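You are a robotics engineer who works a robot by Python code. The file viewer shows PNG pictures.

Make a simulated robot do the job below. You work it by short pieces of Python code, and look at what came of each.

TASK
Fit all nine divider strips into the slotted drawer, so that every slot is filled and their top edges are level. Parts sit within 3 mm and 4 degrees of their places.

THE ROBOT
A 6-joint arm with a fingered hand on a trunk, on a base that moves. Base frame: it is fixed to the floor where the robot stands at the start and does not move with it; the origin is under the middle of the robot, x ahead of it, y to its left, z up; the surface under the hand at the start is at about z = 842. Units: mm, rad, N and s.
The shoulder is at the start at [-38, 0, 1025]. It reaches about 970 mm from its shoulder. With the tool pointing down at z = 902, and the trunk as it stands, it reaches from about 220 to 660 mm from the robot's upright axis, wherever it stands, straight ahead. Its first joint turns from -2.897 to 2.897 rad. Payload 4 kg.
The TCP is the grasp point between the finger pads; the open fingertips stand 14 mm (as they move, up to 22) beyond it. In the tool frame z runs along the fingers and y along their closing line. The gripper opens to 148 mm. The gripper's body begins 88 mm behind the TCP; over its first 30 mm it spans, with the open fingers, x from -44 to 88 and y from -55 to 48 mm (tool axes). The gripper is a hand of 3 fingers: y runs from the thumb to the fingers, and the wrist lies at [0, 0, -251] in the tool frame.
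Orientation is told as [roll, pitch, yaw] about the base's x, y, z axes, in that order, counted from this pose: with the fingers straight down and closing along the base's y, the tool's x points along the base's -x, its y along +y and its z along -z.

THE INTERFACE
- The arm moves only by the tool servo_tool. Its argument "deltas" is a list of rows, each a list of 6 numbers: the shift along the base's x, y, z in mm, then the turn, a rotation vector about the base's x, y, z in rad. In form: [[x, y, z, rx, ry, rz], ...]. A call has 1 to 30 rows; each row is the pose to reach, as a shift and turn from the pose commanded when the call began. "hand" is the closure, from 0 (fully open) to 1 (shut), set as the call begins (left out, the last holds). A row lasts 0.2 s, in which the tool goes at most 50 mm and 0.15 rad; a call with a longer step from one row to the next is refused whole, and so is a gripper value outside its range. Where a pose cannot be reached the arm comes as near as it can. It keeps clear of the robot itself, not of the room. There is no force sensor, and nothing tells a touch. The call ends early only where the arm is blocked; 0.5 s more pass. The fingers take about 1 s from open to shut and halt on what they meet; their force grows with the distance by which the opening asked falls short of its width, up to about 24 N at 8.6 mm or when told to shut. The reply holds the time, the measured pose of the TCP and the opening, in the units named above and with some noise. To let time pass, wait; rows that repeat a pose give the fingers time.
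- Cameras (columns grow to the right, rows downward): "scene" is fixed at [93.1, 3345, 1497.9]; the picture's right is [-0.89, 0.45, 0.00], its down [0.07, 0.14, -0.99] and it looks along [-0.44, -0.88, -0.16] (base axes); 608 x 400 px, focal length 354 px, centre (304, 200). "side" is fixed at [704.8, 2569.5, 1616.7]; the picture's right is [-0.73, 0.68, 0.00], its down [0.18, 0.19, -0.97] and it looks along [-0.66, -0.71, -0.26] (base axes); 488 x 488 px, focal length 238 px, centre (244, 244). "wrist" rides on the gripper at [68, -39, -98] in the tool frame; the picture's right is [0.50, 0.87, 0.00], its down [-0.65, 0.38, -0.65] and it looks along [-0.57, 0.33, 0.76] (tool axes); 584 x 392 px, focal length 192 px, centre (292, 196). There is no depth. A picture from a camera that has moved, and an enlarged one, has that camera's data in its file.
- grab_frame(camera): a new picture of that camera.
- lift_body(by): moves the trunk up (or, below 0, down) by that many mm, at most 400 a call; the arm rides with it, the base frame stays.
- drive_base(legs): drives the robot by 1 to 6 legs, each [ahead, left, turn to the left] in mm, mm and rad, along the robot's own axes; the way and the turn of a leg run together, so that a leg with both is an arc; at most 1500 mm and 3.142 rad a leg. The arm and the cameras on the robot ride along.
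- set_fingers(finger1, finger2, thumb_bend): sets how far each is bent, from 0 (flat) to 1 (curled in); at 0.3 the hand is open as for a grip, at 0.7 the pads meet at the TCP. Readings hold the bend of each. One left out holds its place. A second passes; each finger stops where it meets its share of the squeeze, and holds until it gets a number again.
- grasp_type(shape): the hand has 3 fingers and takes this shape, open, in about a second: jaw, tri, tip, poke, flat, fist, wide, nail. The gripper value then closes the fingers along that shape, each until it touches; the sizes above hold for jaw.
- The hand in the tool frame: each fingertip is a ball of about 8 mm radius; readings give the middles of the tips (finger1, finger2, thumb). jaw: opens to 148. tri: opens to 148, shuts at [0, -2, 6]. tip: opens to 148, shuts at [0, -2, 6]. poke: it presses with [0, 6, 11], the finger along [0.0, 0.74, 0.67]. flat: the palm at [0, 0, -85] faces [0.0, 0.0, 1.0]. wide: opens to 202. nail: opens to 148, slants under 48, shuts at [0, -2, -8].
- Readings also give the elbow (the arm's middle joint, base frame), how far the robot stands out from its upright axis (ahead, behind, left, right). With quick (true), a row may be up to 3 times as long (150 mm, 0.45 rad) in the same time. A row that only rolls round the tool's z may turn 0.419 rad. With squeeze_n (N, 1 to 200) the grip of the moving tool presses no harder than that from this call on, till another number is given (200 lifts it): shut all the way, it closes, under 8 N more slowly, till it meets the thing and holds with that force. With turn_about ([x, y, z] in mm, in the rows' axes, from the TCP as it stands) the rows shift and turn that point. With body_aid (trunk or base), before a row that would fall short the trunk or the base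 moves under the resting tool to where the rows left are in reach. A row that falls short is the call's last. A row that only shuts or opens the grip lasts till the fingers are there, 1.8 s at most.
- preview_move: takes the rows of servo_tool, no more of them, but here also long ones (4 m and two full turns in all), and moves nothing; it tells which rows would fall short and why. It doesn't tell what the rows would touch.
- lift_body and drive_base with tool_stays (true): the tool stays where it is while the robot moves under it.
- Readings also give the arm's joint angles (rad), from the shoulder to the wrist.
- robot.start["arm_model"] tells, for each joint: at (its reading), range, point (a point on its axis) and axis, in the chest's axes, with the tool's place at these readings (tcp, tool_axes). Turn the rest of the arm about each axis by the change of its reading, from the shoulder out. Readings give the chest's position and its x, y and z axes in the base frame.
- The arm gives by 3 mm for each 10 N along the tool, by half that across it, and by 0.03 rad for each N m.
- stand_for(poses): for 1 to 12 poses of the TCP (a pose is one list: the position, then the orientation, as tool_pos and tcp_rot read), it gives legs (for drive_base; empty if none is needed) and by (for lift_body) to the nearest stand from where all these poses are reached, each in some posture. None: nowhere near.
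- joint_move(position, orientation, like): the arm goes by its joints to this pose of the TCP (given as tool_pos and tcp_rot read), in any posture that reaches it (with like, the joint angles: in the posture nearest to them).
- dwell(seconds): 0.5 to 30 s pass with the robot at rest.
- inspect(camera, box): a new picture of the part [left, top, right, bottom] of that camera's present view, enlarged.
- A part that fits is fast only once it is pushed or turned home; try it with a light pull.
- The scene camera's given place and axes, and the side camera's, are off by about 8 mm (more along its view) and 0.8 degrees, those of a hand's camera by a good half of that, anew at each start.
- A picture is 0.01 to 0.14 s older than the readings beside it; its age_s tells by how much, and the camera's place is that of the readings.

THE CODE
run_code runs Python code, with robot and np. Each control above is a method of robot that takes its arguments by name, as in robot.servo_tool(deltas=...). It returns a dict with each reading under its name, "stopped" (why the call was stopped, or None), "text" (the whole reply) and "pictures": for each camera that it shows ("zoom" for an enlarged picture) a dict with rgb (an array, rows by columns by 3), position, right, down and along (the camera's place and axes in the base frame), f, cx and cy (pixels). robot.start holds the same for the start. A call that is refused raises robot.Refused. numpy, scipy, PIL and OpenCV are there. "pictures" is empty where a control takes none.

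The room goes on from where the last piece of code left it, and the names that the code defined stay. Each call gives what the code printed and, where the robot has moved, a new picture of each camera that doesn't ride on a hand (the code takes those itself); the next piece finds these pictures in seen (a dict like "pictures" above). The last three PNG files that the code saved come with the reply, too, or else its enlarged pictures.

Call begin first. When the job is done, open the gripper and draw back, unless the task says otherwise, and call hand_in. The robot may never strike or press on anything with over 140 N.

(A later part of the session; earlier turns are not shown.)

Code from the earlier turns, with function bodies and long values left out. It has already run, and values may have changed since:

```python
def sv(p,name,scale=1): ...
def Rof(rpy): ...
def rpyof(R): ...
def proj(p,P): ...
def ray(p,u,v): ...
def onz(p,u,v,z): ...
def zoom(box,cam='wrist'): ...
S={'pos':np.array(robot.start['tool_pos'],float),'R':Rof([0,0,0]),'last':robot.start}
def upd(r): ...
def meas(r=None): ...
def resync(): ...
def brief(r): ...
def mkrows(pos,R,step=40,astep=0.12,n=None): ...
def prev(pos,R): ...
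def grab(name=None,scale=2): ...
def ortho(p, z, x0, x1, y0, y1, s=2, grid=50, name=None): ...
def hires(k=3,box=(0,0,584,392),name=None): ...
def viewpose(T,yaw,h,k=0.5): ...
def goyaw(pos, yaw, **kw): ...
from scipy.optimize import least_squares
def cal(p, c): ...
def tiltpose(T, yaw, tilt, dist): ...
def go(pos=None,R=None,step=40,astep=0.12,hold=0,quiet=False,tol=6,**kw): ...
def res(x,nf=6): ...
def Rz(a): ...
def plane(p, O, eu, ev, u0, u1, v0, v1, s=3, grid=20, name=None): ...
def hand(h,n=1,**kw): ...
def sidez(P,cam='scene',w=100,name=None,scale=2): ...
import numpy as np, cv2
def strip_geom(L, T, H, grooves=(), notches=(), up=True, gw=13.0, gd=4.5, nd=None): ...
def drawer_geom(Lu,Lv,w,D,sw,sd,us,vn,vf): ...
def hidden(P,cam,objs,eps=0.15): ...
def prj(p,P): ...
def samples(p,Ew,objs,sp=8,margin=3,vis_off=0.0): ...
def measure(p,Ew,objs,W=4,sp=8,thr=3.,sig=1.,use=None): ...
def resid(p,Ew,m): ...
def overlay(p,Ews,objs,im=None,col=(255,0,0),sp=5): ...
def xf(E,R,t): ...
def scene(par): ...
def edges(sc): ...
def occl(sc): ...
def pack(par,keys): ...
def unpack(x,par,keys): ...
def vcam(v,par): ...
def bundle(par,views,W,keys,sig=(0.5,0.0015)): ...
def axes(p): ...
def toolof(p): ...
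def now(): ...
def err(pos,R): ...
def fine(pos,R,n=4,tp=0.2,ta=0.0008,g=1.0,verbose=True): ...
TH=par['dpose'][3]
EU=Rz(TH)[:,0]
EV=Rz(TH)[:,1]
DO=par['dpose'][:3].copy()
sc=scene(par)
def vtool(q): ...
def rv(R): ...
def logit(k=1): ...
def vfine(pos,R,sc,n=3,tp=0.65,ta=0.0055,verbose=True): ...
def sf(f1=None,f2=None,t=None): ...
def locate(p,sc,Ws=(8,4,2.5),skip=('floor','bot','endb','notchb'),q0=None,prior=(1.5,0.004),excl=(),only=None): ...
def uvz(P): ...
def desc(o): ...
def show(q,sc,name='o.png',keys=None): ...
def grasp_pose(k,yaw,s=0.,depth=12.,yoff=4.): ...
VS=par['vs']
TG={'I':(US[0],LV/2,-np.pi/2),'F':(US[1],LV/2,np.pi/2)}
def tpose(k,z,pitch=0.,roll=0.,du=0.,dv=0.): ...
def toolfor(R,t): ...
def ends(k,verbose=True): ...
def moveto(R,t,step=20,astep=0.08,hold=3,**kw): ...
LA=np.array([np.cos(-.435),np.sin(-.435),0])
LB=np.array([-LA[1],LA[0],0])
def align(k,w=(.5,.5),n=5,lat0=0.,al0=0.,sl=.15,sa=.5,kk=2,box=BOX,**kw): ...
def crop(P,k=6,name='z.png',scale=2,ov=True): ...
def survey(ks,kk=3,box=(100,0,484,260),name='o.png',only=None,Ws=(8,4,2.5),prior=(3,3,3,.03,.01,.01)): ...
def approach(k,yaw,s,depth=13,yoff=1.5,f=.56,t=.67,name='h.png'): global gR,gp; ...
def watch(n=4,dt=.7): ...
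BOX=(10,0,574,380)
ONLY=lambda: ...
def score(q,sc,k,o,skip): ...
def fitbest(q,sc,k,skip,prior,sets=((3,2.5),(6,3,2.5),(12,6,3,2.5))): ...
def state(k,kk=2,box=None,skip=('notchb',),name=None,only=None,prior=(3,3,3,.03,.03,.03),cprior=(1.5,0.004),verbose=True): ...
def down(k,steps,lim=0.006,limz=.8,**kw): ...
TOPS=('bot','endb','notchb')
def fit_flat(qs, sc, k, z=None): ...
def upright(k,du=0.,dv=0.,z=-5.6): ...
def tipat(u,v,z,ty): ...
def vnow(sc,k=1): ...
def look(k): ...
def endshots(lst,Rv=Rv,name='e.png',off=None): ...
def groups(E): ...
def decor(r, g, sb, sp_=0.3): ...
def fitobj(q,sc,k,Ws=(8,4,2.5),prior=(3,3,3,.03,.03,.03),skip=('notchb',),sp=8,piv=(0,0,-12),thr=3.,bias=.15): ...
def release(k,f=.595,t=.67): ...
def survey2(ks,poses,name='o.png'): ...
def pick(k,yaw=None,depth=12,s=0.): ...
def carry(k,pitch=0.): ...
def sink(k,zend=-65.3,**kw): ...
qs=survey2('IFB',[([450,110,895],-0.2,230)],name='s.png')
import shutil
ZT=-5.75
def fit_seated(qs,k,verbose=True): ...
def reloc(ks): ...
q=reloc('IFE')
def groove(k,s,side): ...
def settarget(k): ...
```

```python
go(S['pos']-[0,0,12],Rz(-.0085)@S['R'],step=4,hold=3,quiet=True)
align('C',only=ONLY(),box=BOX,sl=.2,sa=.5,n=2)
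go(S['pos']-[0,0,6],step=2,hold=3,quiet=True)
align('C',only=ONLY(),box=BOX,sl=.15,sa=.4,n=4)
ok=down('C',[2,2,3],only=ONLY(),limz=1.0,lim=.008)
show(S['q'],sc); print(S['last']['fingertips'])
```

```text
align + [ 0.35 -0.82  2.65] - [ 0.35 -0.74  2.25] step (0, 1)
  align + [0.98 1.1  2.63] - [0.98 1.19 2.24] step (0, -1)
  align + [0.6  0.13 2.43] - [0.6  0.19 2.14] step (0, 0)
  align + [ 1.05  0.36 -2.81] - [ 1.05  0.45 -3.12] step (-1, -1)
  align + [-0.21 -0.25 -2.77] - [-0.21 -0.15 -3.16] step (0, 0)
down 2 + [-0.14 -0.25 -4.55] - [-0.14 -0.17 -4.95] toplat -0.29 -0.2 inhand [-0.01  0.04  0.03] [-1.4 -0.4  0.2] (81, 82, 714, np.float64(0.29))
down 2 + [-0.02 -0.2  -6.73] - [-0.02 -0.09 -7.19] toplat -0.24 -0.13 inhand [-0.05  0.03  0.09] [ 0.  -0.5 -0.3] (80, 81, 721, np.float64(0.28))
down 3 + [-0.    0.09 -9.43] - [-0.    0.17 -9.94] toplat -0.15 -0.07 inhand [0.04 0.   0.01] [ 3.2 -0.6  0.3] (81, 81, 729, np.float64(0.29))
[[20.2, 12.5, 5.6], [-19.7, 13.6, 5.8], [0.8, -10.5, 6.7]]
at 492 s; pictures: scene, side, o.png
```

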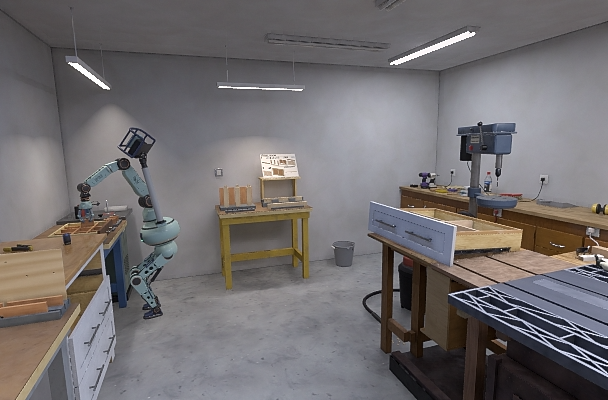

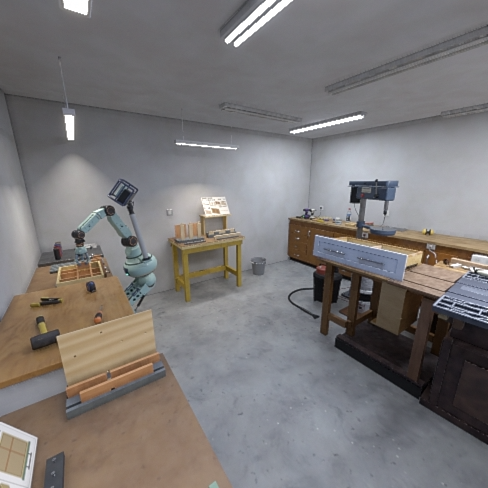

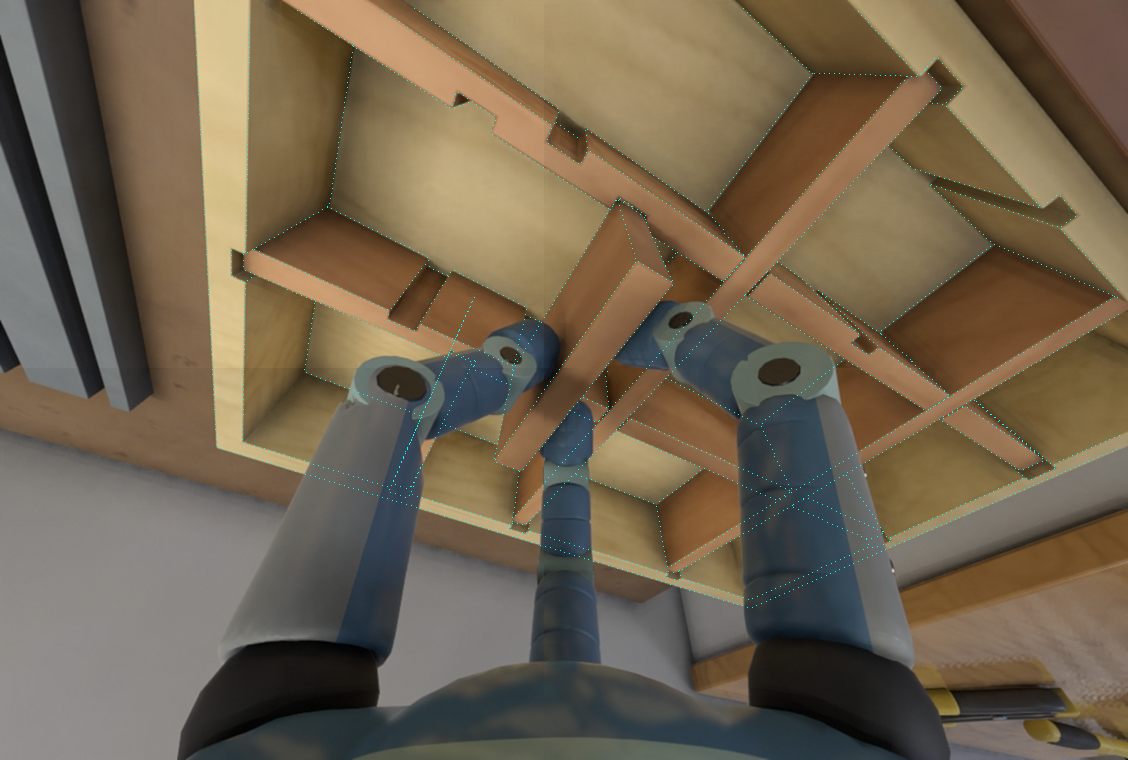

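```python
ok=sink('C'); print(ok,S['last']['fingertips']); show(S['q'],sc,'s.png')
if ok:
    release('C',.605,.66); upright('C',z=ZT)
    pick('A')
```

```text
down 15 + [ -0.14  -0.02 -24.83] - [ -0.13   0.06 -25.84] toplat -0.78 -0.7 inhand [ 0.06 -0.09  0.02] [ 8.1 -5.5 -0.2] (76, 81, 754, np.float64(0.32))
down 15 + [  0.03  -0.07 -39.67] - [  0.03  -0.02 -40.49] toplat -0.39 -0.34 inhand [-0.03  0.08 -0.04] [-7.3  1.9  0.3] (73, 75, 783, np.float64(0.33))
down 15 + [ -0.06   0.32 -55.13] - [ -0.04  -0.28 -56.81] toplat -0.78 -1.38 inhand [ 0.11 -0.37  0.36] [12.6 -9.2  7. ] (64, 61, 794, np.float64(0.34))
down 6 + [  0.05   0.28 -60.68] - [  0.07  -0.1  -62.42] toplat -0.79 -1.17 inhand [ 0.03  0.06 -0.89] [ 0.1 -1.9 -2.4] (63, 57, 779, np.float64(0.31))
down 4 + [  0.13  -0.91 -64.02] - [  0.13  -1.35 -64.22] toplat -1.33 -1.78 inhand [-0.19 -0.15 -0.54] [-13.6  15.7   1. ] (59, 54, 785, np.float64(0.33))
down 1.0 + [ -0.23  -0.51 -65.5 ] - [ -0.23  -1.13 -65.25] toplat -0.6 -1.23 inhand [-0.07  0.12  0.71] [-5.4  6.4  2.7] (58, 54, 777, np.float64(0.35))
True [[18.6, 12.4, 6.5], [-20.3, 12.7, 6.6], [0.1, -9.7, 8.1]]
sf {'finger1': 0.605, 'finger2': 0.605, 'thumb_bend': 0.66} w 22.4 bend [0.61, 0.6, 0.66] tips [[18.9, 13.9, 6.9], [-20.7, 15.1, 7.8], [0.4, -17.3, 7.7]] None
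    22.4 [0.61, 0.6, 0.66] [[18.9, 13.9, 6.9], [-20.7, 15.1, 7.8], [0.4, -17.3, 7.7]]
hand 0.0 w 147.6 bend [0.3, 0.3, 0.3] tips [[70.9, 41.4, 6.9], [-71.1, 41.4, 6.8], [-0.3, -82.6, 5.3]] pos [411.6, 171.3, 940.2] [-0.024, -0.014, -0.144] None
sf {'finger1': 0.56, 'finger2': 0.56, 'thumb_bend': 0.67} w 36.5 bend [0.51, 0.51, 0.67] tips [[36.3, 21.3, 10.8], [-37.1, 21.4, 9.4], [-0.5, -16.9, 7.0]] None
before uvz [   5.02 -122.71   -8.26] roll -16.9 pitch 0.0 yaw 2.1 mrad cam 392 0.24
now    uvz [   4.91 -122.94   -8.18] roll -12.4 pitch -0.1 yaw 1.0 mrad 53 0.21
 vfine [-0.75  1.63 -0.98] [ 0.2 -0.1 -0.8] 201 0.26
 vfine [-1.21  0.75  0.13] [ 0.3  0.  -0.3] 200 0.27
 vfine [ 0.07  0.06 -0.45] [ 0.5  0.5 -0.1] 200 0.26
 vfine [ 0.54 -0.14 -0.48] [ 0.8  1.3 -0.1] 186 0.29
 vfine [ 0.64 -0.13 -0.77] [ 0.9  2.  -0.9] 171 0.31
[[29.4, 17.3, 6.0], [-30.3, 16.5, 5.7], [0.0, -13.9, 6.0]]
sf {'finger1': 0.6, 'finger2': 0.6, 'thumb_bend': 0.69} w 17.0 bend [0.61, 0.61, 0.68] tips [[20.3, 12.5, 6.2], [-22.4, 12.7, 4.9], [0.1, -10.6, 6.3]] None
sf {'finger1': 0.62, 'finger2': 0.62, 'thumb_bend': 0.705} w 14.9 bend [0.61, 0.62, 0.7] tips [[19.9, 13.1, 7.4], [-19.4, 13.1, 7.1], [0.1, -10.4, 6.6]] None
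    14.9 [0.61, 0.62, 0.7] [[19.9, 13.1, 7.4], [-19.4, 13.1, 7.1], [0.1, -10.4, 6.6]]
    14.9 [0.61, 0.62, 0.7] [[19.9, 13.1, 7.4], [-19.4, 13.1, 7.1], [0.1, -10.4, 6.6]]
    14.9 [0.61, 0.62, 0.7] [[19.9, 13.1, 7.4], [-19.4, 13.1, 7.1], [0.1, -10.4, 6.6]]
A uvz [   4.96 -123.37   -8.25] roll 11.7 pitch -6.5 yaw 9.9 mrad | n 64 59 0.23 cam n 343 0.33
   in hand [-0.62  1.26 -4.98] change [-0.   -0.24 -0.61] [23.5 -5.8  8.9]
lean -0.44
t 524.7 pos [270.1, -52.8, 920.8] rot [0.0, 0.001, -0.137] w 14.8 stop None
[[19.4, 13.2, 5.5], [-19.4, 13.1, 7.1], [0.1, -10.4, 6.6]]
A uvz [   5.96 -122.98   30.46] roll 29.9 pitch -12.1 yaw 9.8 mrad | n 88 76 0.31 cam n 402 0.31
   in hand [-0.46  1.03 -5.24] change [-0.09 -0.01  0.26] [17.4 -5.6 -0. ]
at 525 s; pictures: scene, side, s.png, o.png
```

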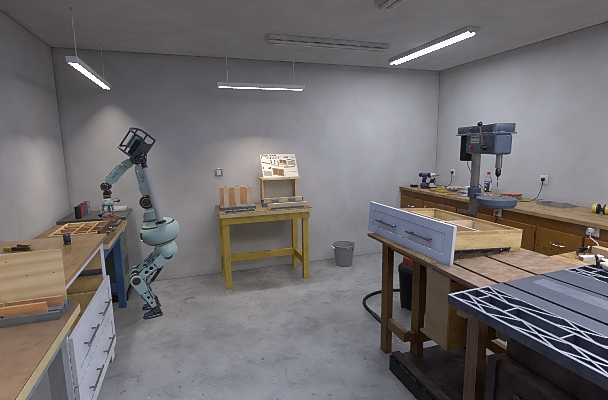

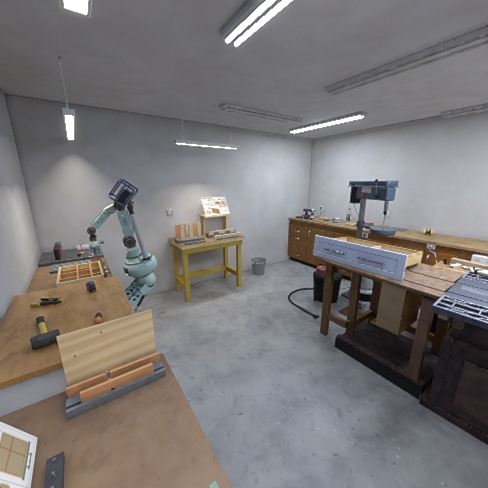

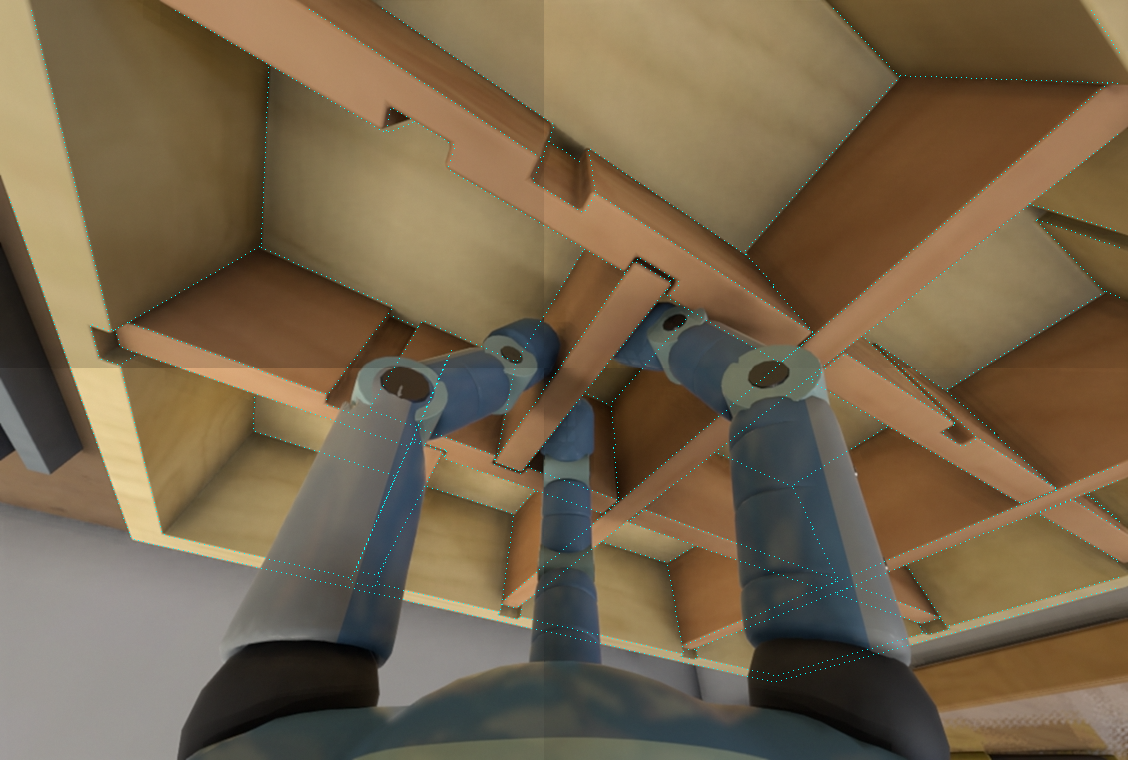

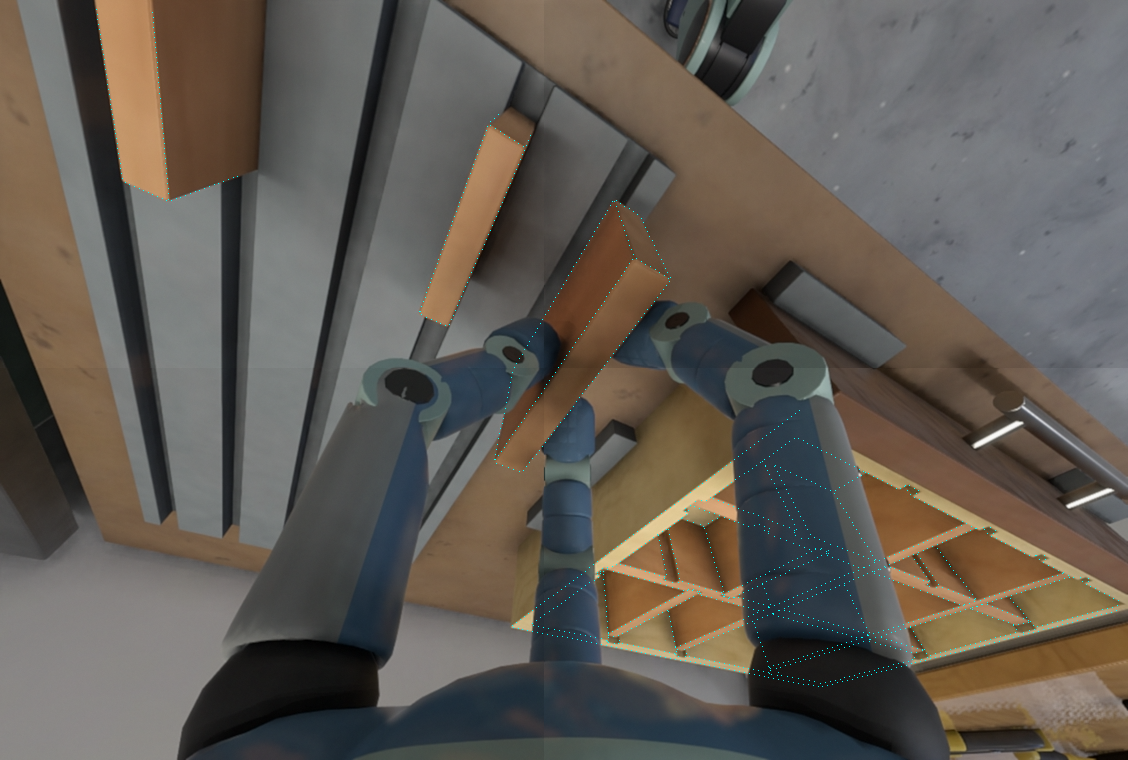

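```python
settarget('A'); carry('A')
q=reloc('IFEC'); settarget('A'); ends('A'); show(S['q'],sc);
```

```text
target A [69.04 60.16 -5.75] [161.04  59.58  -5.75] [115.0408  59.867   -0.0063]
t 529.2 pos [403.8, 112.4, 996.8] rot [-0.031, 0.007, -0.151] w 14.6 stop None
A uvz [116.64  59.7  106.7 ] roll 11.7 pitch 1.6 yaw -1.3 mrad | n 80 77 0.23 cam n 598 0.3
   in hand [-0.66  0.9  -5.17] change [ 0.17  0.01 -0.07] [11.9  2.1  3.5]
A uvz [115.67  58.94  75.  ] roll 1.8 pitch -6.0 yaw -10.3 mrad | n 81 76 0.25 cam n 669 0.3
   in hand [-0.65  0.95 -5.09] change [ 0.01  0.05 -0.07] [ 0.6 -2.  -0.2]
   end + bottom (along,lat,z) [ 0.99 -1.   15.52] top [ 0.64 -1.11 75.27]
   end - bottom (along,lat,z) [ 1.   -0.64 14.98] top [ 0.64 -0.75 74.73]
A uvz [115.83  58.86  74.92] roll 1.5 pitch -5.5 yaw -11.4 mrad | n 120 112 0.26 cam n 791 0.37
   in hand [-0.68  0.94 -5.07] change [ 0.04 -0.03 -0.02] [-1.1 -0.5 -1.1]
   end + bottom (along,lat,z) [ 1.12 -1.14 15.42] top [ 0.79 -1.23 75.17]
   end - bottom (along,lat,z) [ 1.12 -0.68 14.93] top [ 0.8  -0.77 74.68]
I du,dv [-0.27 -0.26] yaw -0.2 [277]
F du,dv [ 0.45 -0.44] yaw 0.5 [152]
E du,dv [-0.02 -0.29] yaw -2.5 [156]
C du,dv [ 0.1  -0.28] yaw 5.9 [47]
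target A [68.82 59.66 -5.75] [161.33  59.48  -5.75] [115.0755  59.5723  -0.0019]
   end + bottom (along,lat,z) [ 1.08 -1.05 15.42] top [ 0.75 -1.14 75.17]
   end - bottom (along,lat,z) [ 1.09 -0.19 14.93] top [ 0.76 -0.28 74.68]
at 531 s; pictures: scene, side, o.png
```

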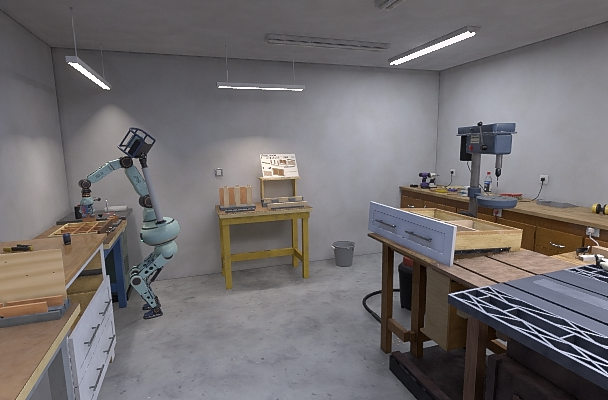

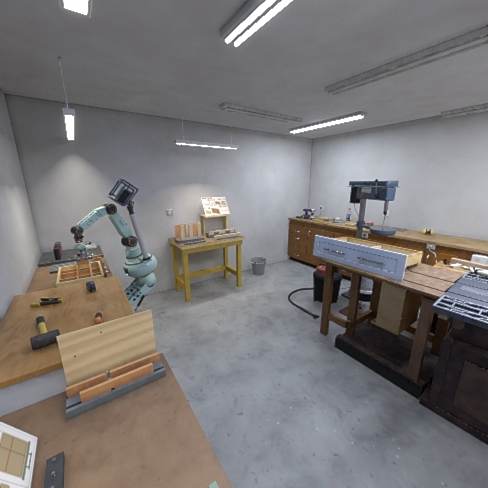

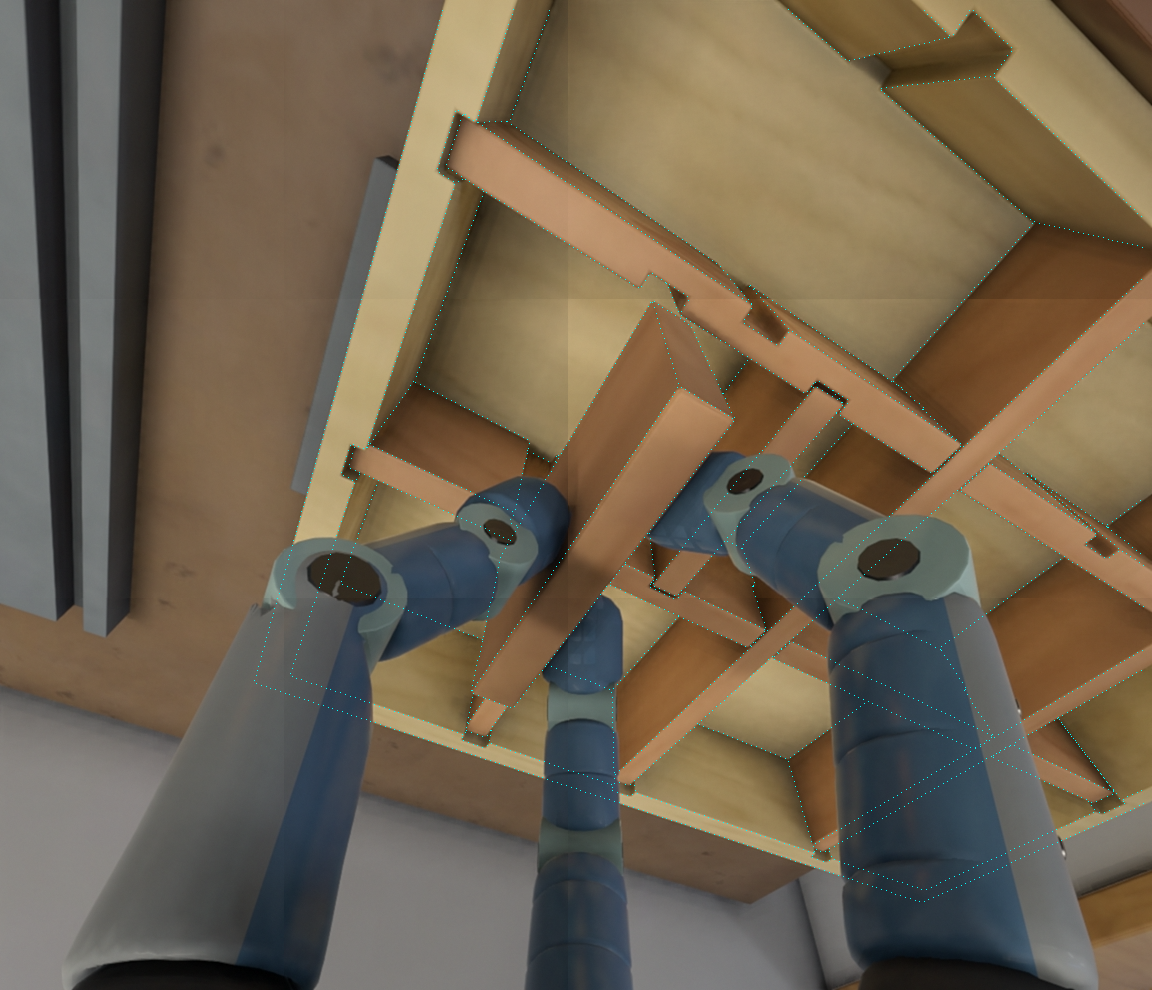

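```python
go(S['pos']-[0,0,12],Rz(.0087)@S['R'],step=4,hold=3,quiet=True)
align('A',only=ONLY(),box=BOX,sl=.2,sa=.5,n=2)
go(S['pos']-[0,0,6],step=2,hold=3,quiet=True)
align('A',only=ONLY(),box=BOX,sl=.15,sa=.4,n=4)
ok=down('A',[2,2,3],only=ONLY(),limz=1.0,lim=.008)
show(S['q'],sc); print(S['last']['fingertips'])
```

```text
align + [ 0.58 -1.    3.18] - [ 0.58 -1.01  3.02] step (-1, 1)
  align + [-0.26 -0.7   4.09] - [-0.26 -0.64  3.78] step (0, 1)
  align + [0.09 0.32 3.82] - [0.09 0.29 3.6 ] step (0, 0)
  align + [-0.54  0.44 -1.83] - [-0.54  0.35 -1.95] step (1, 0)
  align + [ 0.51  0.03 -1.88] - [ 0.51 -0.02 -2.13] step (0, 0)
down 2 + [ 0.66  0.54 -4.75] - [ 0.66  0.53 -5.01] toplat 0.97 0.95 inhand [-0.01  0.01  0.06] [ 0.8 -0.  -0.5] (85, 84, 695, np.float64(0.23))
down 2 + [ 0.57  0.53 -6.81] - [ 0.57  0.52 -7.02] toplat 0.92 0.9 inhand [ 0.04 -0.05 -0.08] [0.8 0.5 0. ] (85, 81, 698, np.float64(0.22))
down 3 + [ 0.58  0.55 -8.81] - [ 0.59  0.38 -9.12] toplat 1.03 0.87 inhand [ 0.04  0.05 -0.  ] [-1.6 -0.9  1.6] (84, 82, 699, np.float64(0.24))
[[19.2, 13.3, 6.3], [-19.4, 13.1, 7.1], [0.1, -10.4, 6.6]]
at 539 s; pictures: scene, side, o.png
```

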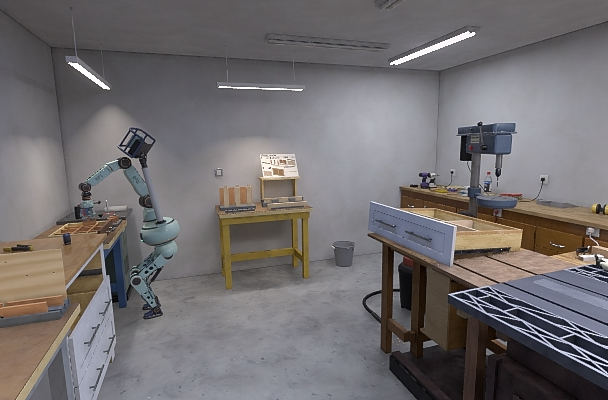

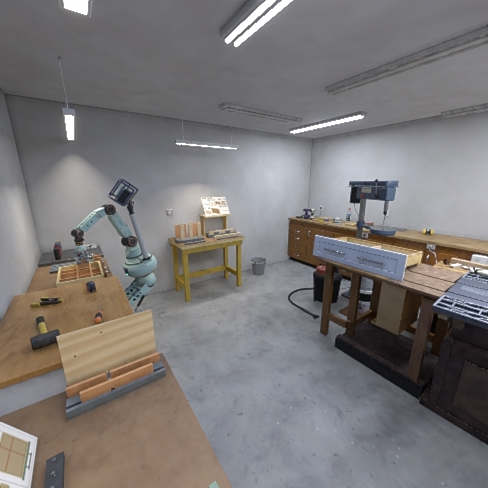

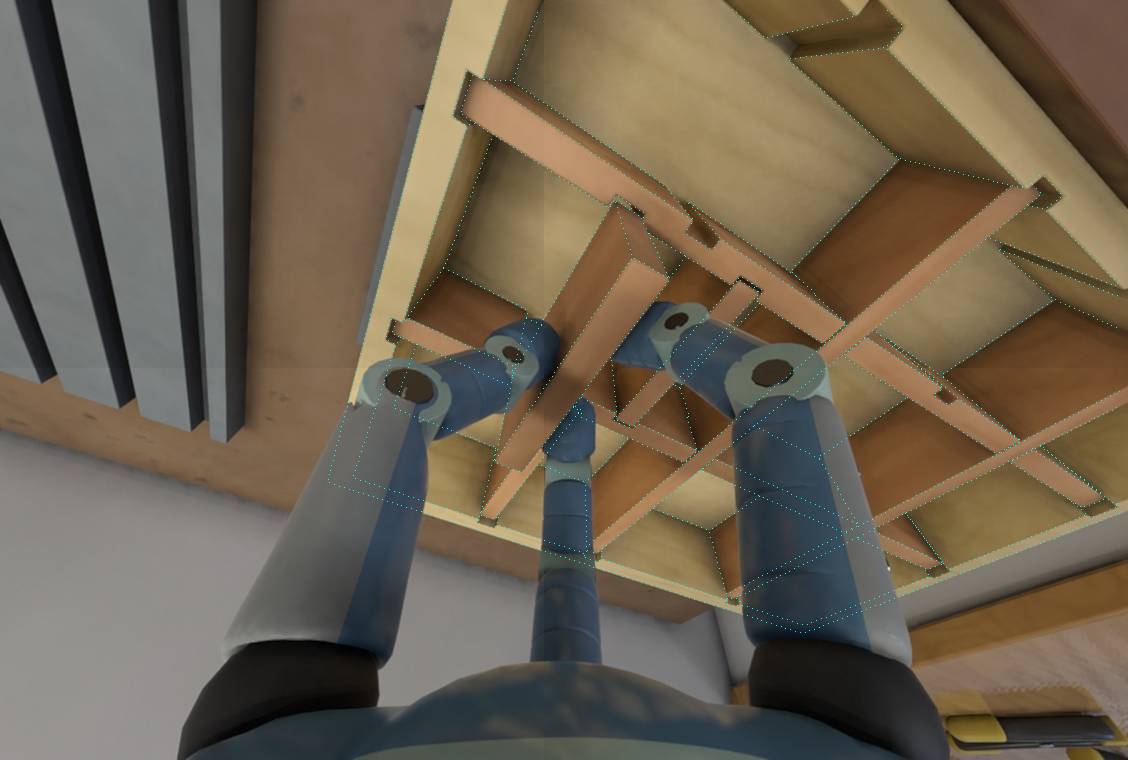

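```python
go(S['pos']-LB,quiet=True,hold=1)
ok=sink('A'); print(ok,S['last']['fingertips']); show(S['q'],sc,'s.png')
def pick2(k,yaw=None,depth=11,s=1.5):
    yaw=TH if yaw is None else yaw
    approach(k,yaw,s=s,depth=depth,yoff=-2.3,f=.59,t=.645,name=None); v0=uvz(sc[k][1])[1]
    sf(.64,.64,.67); sf(.665,.665,.685); watch(3)
    state(k,skip=TOPS)
    d=uvz(sc[k][1])[1]-v0; print('lean',round(d,2))
    go(S['pos']-np.clip(d,-1.5,1.5)*EV,hold=1,quiet=True)
    go(S['pos']+[0,0,8],step=2,hold=2,quiet=True); go(S['pos']+[0,0,30],step=4,hold=3); print(S['last']['fingertips'])
    state(k,prior=(3,3,3,.05,.08,.03),name='o.png')
if ok:
    release('A',.605,.66); upright('A',z=ZT)
    pick2('D')
```

```text
down 15 + [  0.44  -0.3  -23.96] - [  0.44  -0.43 -24.74] toplat -0.47 -0.59 inhand [ 0.05 -0.13  0.02] [10.4 -5.2 -0.4] (77, 71, 710, np.float64(0.26))
down 15 + [  0.43  -0.14 -39.16] - [  0.43  -0.42 -39.88] toplat -0.01 -0.29 inhand [-0.01  0.08 -0.03] [-4.9  0.5  1.5] (74, 68, 703, np.float64(0.25))
down 15 + [  0.28   0.08 -54.42] - [  0.28  -0.36 -54.48] toplat 0.21 -0.23 inhand [-0.1  -0.05 -0.07] [-0.2  7.6  1.8] (69, 63, 701, np.float64(0.24))
down 8 + [  0.16  -0.47 -62.83] - [  0.16  -0.6  -63.14] toplat -0.64 -0.77 inhand [ 0.03 -0.07 -0.09] [ 5.1 -3.1 -3.4] (60, 57, 705, np.float64(0.24))
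down 2 + [  0.13  -0.31 -65.26] - [  0.13  -0.57 -65.47] toplat -0.43 -0.69 inhand [-0.02  0.13  0.22] [-0.9  1.3  1.4] (60, 60, 699, np.float64(0.24))
True [[19.2, 13.3, 6.3], [-17.8, 13.1, 6.0], [0.1, -10.4, 6.6]]
sf {'finger1': 0.605, 'finger2': 0.605, 'thumb_bend': 0.66} w 22.1 bend [0.6, 0.6, 0.67] tips [[22.6, 12.2, 7.9], [-21.8, 11.7, 8.4], [-0.4, -17.4, 7.7]] None
    22.2 [0.62, 0.61, 0.67] [[18.6, 15.2, 4.9], [-20.6, 16.2, 4.6], [-0.4, -17.4, 7.7]]
hand 0.0 w 146.5 bend [0.3, 0.3, 0.31] tips [[70.7, 40.9, 5.4], [-71.0, 40.6, 5.6], [0.2, -81.7, 5.7]] pos [402.3, 111.9, 943.0] [-0.041, 0.008, -0.151] None
sf {'finger1': 0.59, 'finger2': 0.59, 'thumb_bend': 0.645} w 36.7 bend [0.53, 0.53, 0.65] tips [[32.0, 17.8, 10.1], [-32.4, 17.7, 9.6], [0.3, -23.2, 8.9]] None
before uvz [  -5.09 -168.69   -8.26] roll -10.1 pitch 0.0 yaw 2.0 mrad cam 325 0.31
now    uvz [  -5.37 -168.7    -8.17] roll -3.5 pitch -0.1 yaw 1.9 mrad 46 0.22
 vfine [-2.12  1.7  -1.89] [ 4.5  3.6 -4.3] 168 0.28
 vfine [ 0.22  0.58 -0.25] [ 4.7  3.9 -4.3] 165 0.29
 vfine [ 0.35  0.47 -0.15] [ 6.   4.6 -4.4] 167 0.27
 vfine [-0.01 -0.45 -0.16] [-6.4 -0.  -4. ] 169 0.33
 vfine [ 0.74 -0.46 -0.51] [-5.3  1.9 -5.2] 165 0.28
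[[24.6, 14.1, 6.1], [-24.0, 13.9, 6.0], [0.3, -19.0, 6.4]]
sf {'finger1': 0.64, 'finger2': 0.64, 'thumb_bend': 0.67} w 13.0 bend [0.65, 0.64, 0.67] tips [[14.9, 10.0, 6.0], [-16.5, 10.0, 6.3], [-0.3, -13.7, 5.8]] None
sf {'finger1': 0.665, 'finger2': 0.665, 'thumb_bend': 0.685} w 11.1 bend [0.65, 0.65, 0.69] tips [[13.7, 9.1, 6.6], [-12.9, 9.5, 8.0], [-0.2, -13.5, 8.7]] None
    11.1 [0.65, 0.66, 0.68] [[13.7, 9.1, 6.6], [-12.6, 8.7, 6.8], [-0.2, -13.5, 8.7]]
    11.1 [0.65, 0.66, 0.68] [[13.7, 9.1, 6.6], [-12.6, 8.7, 6.8], [-0.2, -13.5, 8.7]]
    11.1 [0.65, 0.66, 0.68] [[13.7, 9.1, 6.6], [-12.6, 8.7, 6.8], [-0.2, -13.5, 8.7]]
D uvz [  -5.72 -169.22   -7.65] roll 6.7 pitch 1.0 yaw 5.0 mrad | n 62 60 0.19 cam n 322 0.26
   in hand [ 1.01 -2.95 -4.49] change [-0.02 -0.33 -0.32] [10.9  4.   4.8]
lean -0.53
t 570.2 pos [253.5, -93.9, 919.4] rot [0.008, 0.002, -0.13] w 12.2 stop None
[[14.5, 10.0, 6.7], [-16.0, 10.2, 6.6], [0.7, -13.3, 7.7]]
D uvz [  -5.29 -168.12   29.82] roll -17.5 pitch 3.2 yaw 9.4 mrad | n 73 57 0.21 cam n 334 0.32
   in hand [ 0.89 -1.76 -4.89] change [0.1 0.9 0.4] [-24.3   1.6   4.4]
at 570 s; pictures: scene, side, s.png, o.png
```

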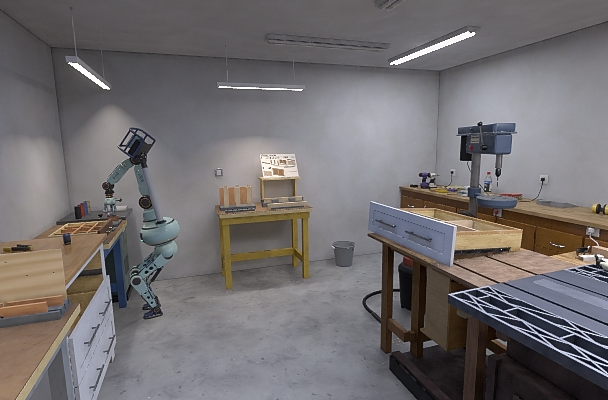

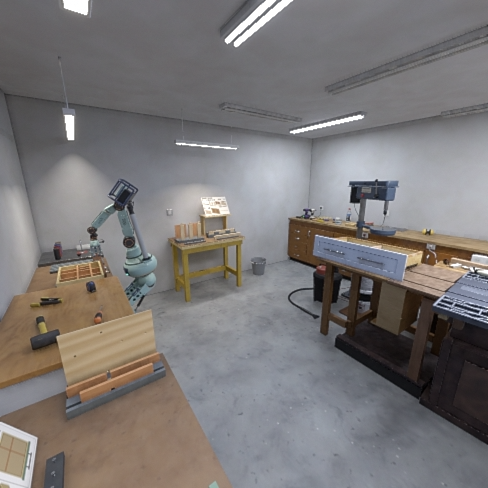

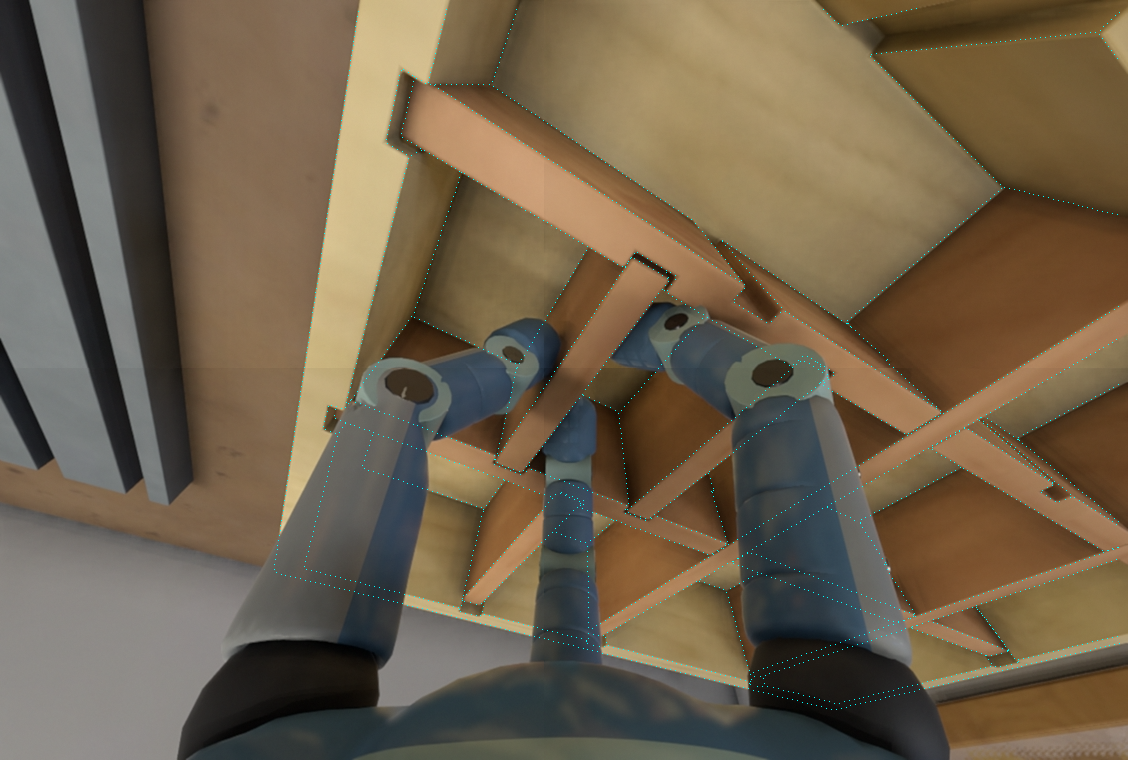

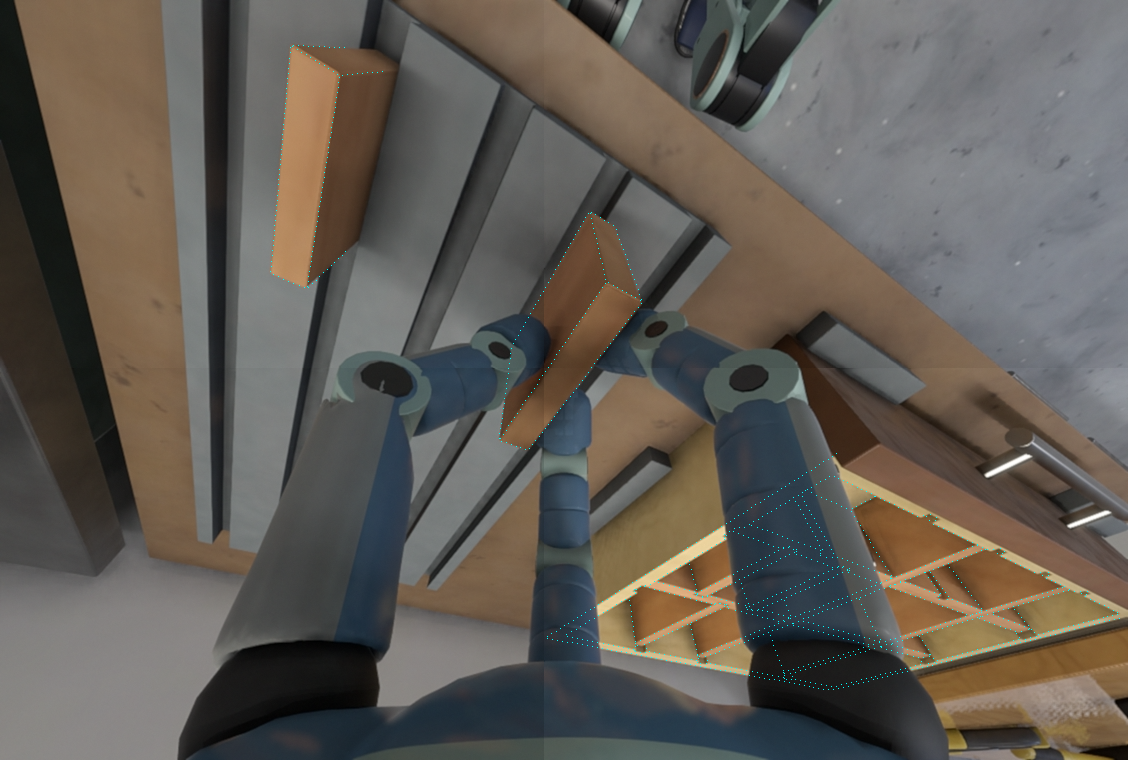

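```python
settarget('D'); carry('D')
q=reloc('IF'); settarget('D'); ends('D'); show(S['q'],sc); print(S['last']['fingertips'])
```

```text
target D [-4.95 90.02  0.  ] [66.72 89.66 -5.75] [30.8862 89.8393 -0.005 ]
t 575.2 pos [326.7, 154.7, 997.8] rot [0.02, -0.001, -0.14] w 12.1 stop None
D uvz [ 32.4   88.35 105.87] roll 4.6 pitch -1.7 yaw 1.4 mrad | n 69 61 0.24 cam n 411 0.21
   in hand [ 0.61 -1.85 -4.6 ] change [ 0.31  0.02 -0.29] [ 8.7 -3.   0.4]
D uvz [31.34 89.63 75.57] roll 8.3 pitch -1.4 yaw -8.7 mrad | n 68 55 0.3 cam n 474 0.23
   in hand [ 0.59 -1.93 -4.59] change [ 0.02 -0.05 -0.01] [ 2.6  0.7 -1.2]
   end + bottom (along,lat,z) [ 0.54  0.15 15.88] top [ 0.46 -0.34 75.62]
   end - bottom (along,lat,z) [ 0.55  0.41 15.78] top [ 0.46 -0.08 75.52]
D uvz [31.27 89.59 72.51] roll -2.3 pitch 0.4 yaw -8.9 mrad | n 69 58 0.36 cam n 477 0.22
   in hand [ 0.59 -1.92 -4.6 ] change [ 0.01 -0.02  0.01] [-2.1 -1.   0. ]
   end + bottom (along,lat,z) [ 0.36 -0.52 12.75] top [ 0.39 -0.38 72.5 ]
   end - bottom (along,lat,z) [ 0.36 -0.25 12.78] top [ 0.39 -0.11 72.53]
D uvz [31.34 89.64 72.66] roll -2.2 pitch 3.9 yaw -9.8 mrad | n 104 89 0.25 cam n 737 0.31
   in hand [ 0.56 -1.9  -4.68] change [-0.01  0.02  0.09] [ 0.   2.9 -0.6]
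   end + bottom (along,lat,z) [ 0.22 -0.5  12.78] top [ 0.45 -0.37 72.53]
   end - bottom (along,lat,z) [ 0.22 -0.17 13.05] top [ 0.45 -0.03 72.8 ]
I du,dv [-0.61 -0.56] yaw 0.5 [140]
F du,dv [-0.15 -0.02] yaw 0.8 [106]
target D [-4.95 90.02  0.  ] [66.45 89.37 -5.75] [30.7489 89.6922 -0.0091]
   end + bottom (along,lat,z) [ 0.36 -0.21 12.78] top [ 0.59 -0.07 72.53]
   end - bottom (along,lat,z) [ 0.36 -0.16 13.05] top [ 0.59 -0.03 72.8 ]
[[15.4, 9.2, 6.2], [-16.0, 10.2, 6.6], [0.7, -13.3, 7.7]]
at 578 s; pictures: scene, side, o.png
```

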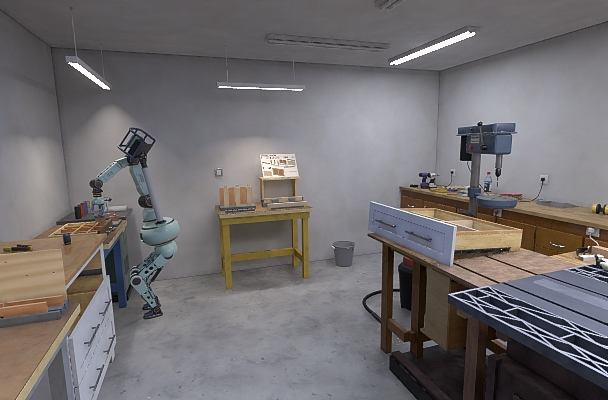

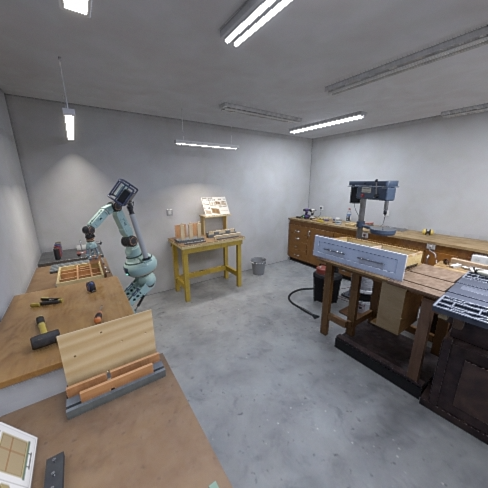

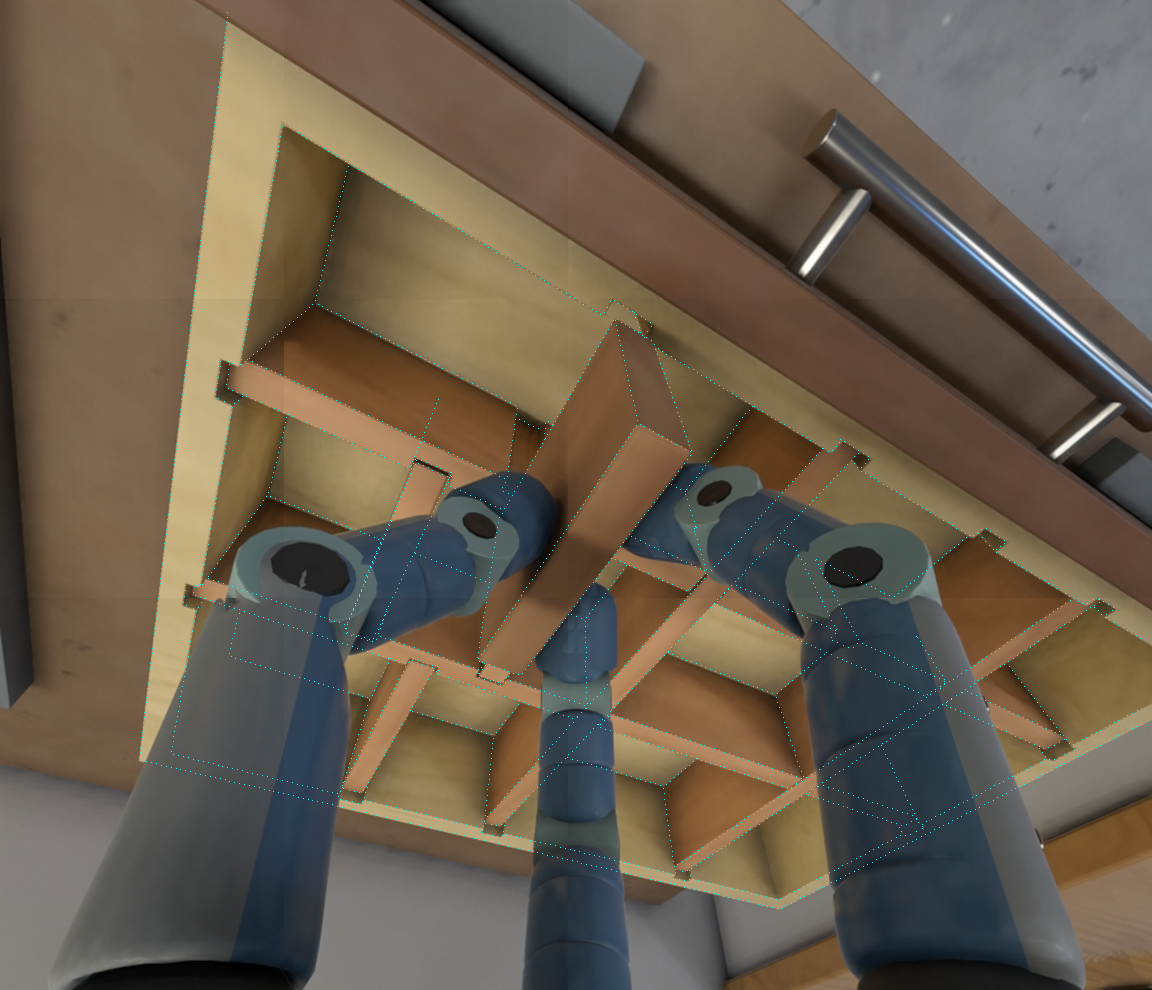

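```python
def enter(k):
    e=ends(k,False); zb=min(e['+'][0][2],e['-'][0][2])
    go(S['pos']-[0,0,round(zb-2.5)],step=4,hold=3,quiet=True)
    align(k,only=ONLY(),box=BOX,sl=.15,sa=.3,w=(.3,.7),n=4)
    ok=down(k,[2,2,2],only=ONLY(),limz=1.0,lim=.008)
    if ok:
        align(k,only=ONLY(),box=BOX,sl=.25,sa=.35,w=(.8,.2),n=2)
        ok=down(k,[2,2,3],only=ONLY(),limz=1.0,lim=.008)
    show(S['q'],sc); print(S['last']['fingertips']); return ok
ok=enter('D')
```

```text
align + [-0.37  0.28  1.87] - [-0.37  0.2   2.08] step (0, 0)
down 2 + [-0.34  0.34  0.2 ] - [-0.34  0.28  0.35] toplat 0.29 0.24 inhand [-0.02 -0.01  0.05] [ 0.7 -0.9 -0.3] (72, 57, 509, np.float64(0.2))
down 2 + [-0.71  0.21 -1.27] - [-0.71  0.1  -0.55] toplat 0.31 0.2 inhand [ 0.1  -0.05 -0.47] [-2.4  8.3  0.9] (73, 58, 509, np.float64(0.2))
CATCH
[[13.8, 9.0, 5.7], [-16.0, 10.2, 6.6], [0.7, -13.3, 7.7]]
at 581 s; pictures: scene, side, o.png
```

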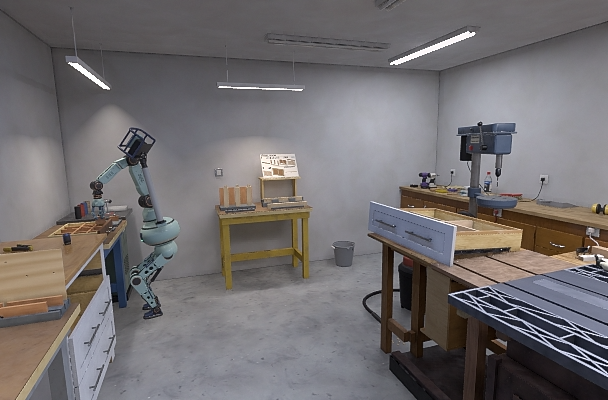

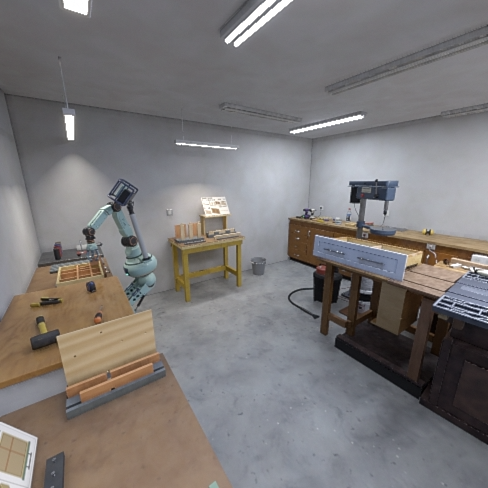

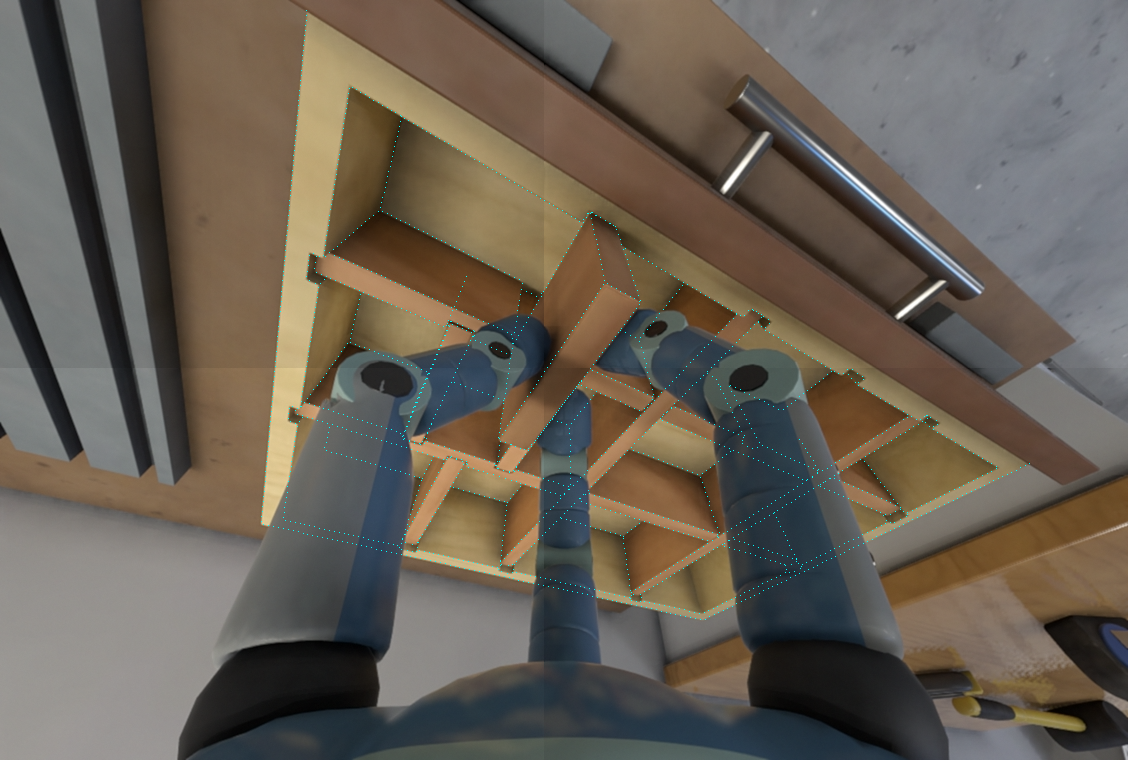

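```python
go(S['pos']+[0,0,3],step=2,hold=2,quiet=True); go(S['pos']+LA,hold=3,quiet=True)
state('D',only=ONLY()); ends('D')
crop(DO+VS[0]*EV-3*EU);
```

```text
D uvz [31.55 89.57 60.79] roll 0.9 pitch 2.6 yaw -8.6 mrad | n 72 60 0.31 cam n 503 0.2
   in hand [ 0.58 -1.98 -4.64] change [ 0.1   0.06 -0.36] [ 2.5 -7.9 -1. ]
   end + bottom (along,lat,z) [ 0.65 -0.04  0.95] top [ 0.8 -0.1 60.7]
   end - bottom (along,lat,z) [ 0.65 -0.08  1.12] top [ 0.8  -0.14 60.87]
at 583 s; pictures: scene, side, z.png
```

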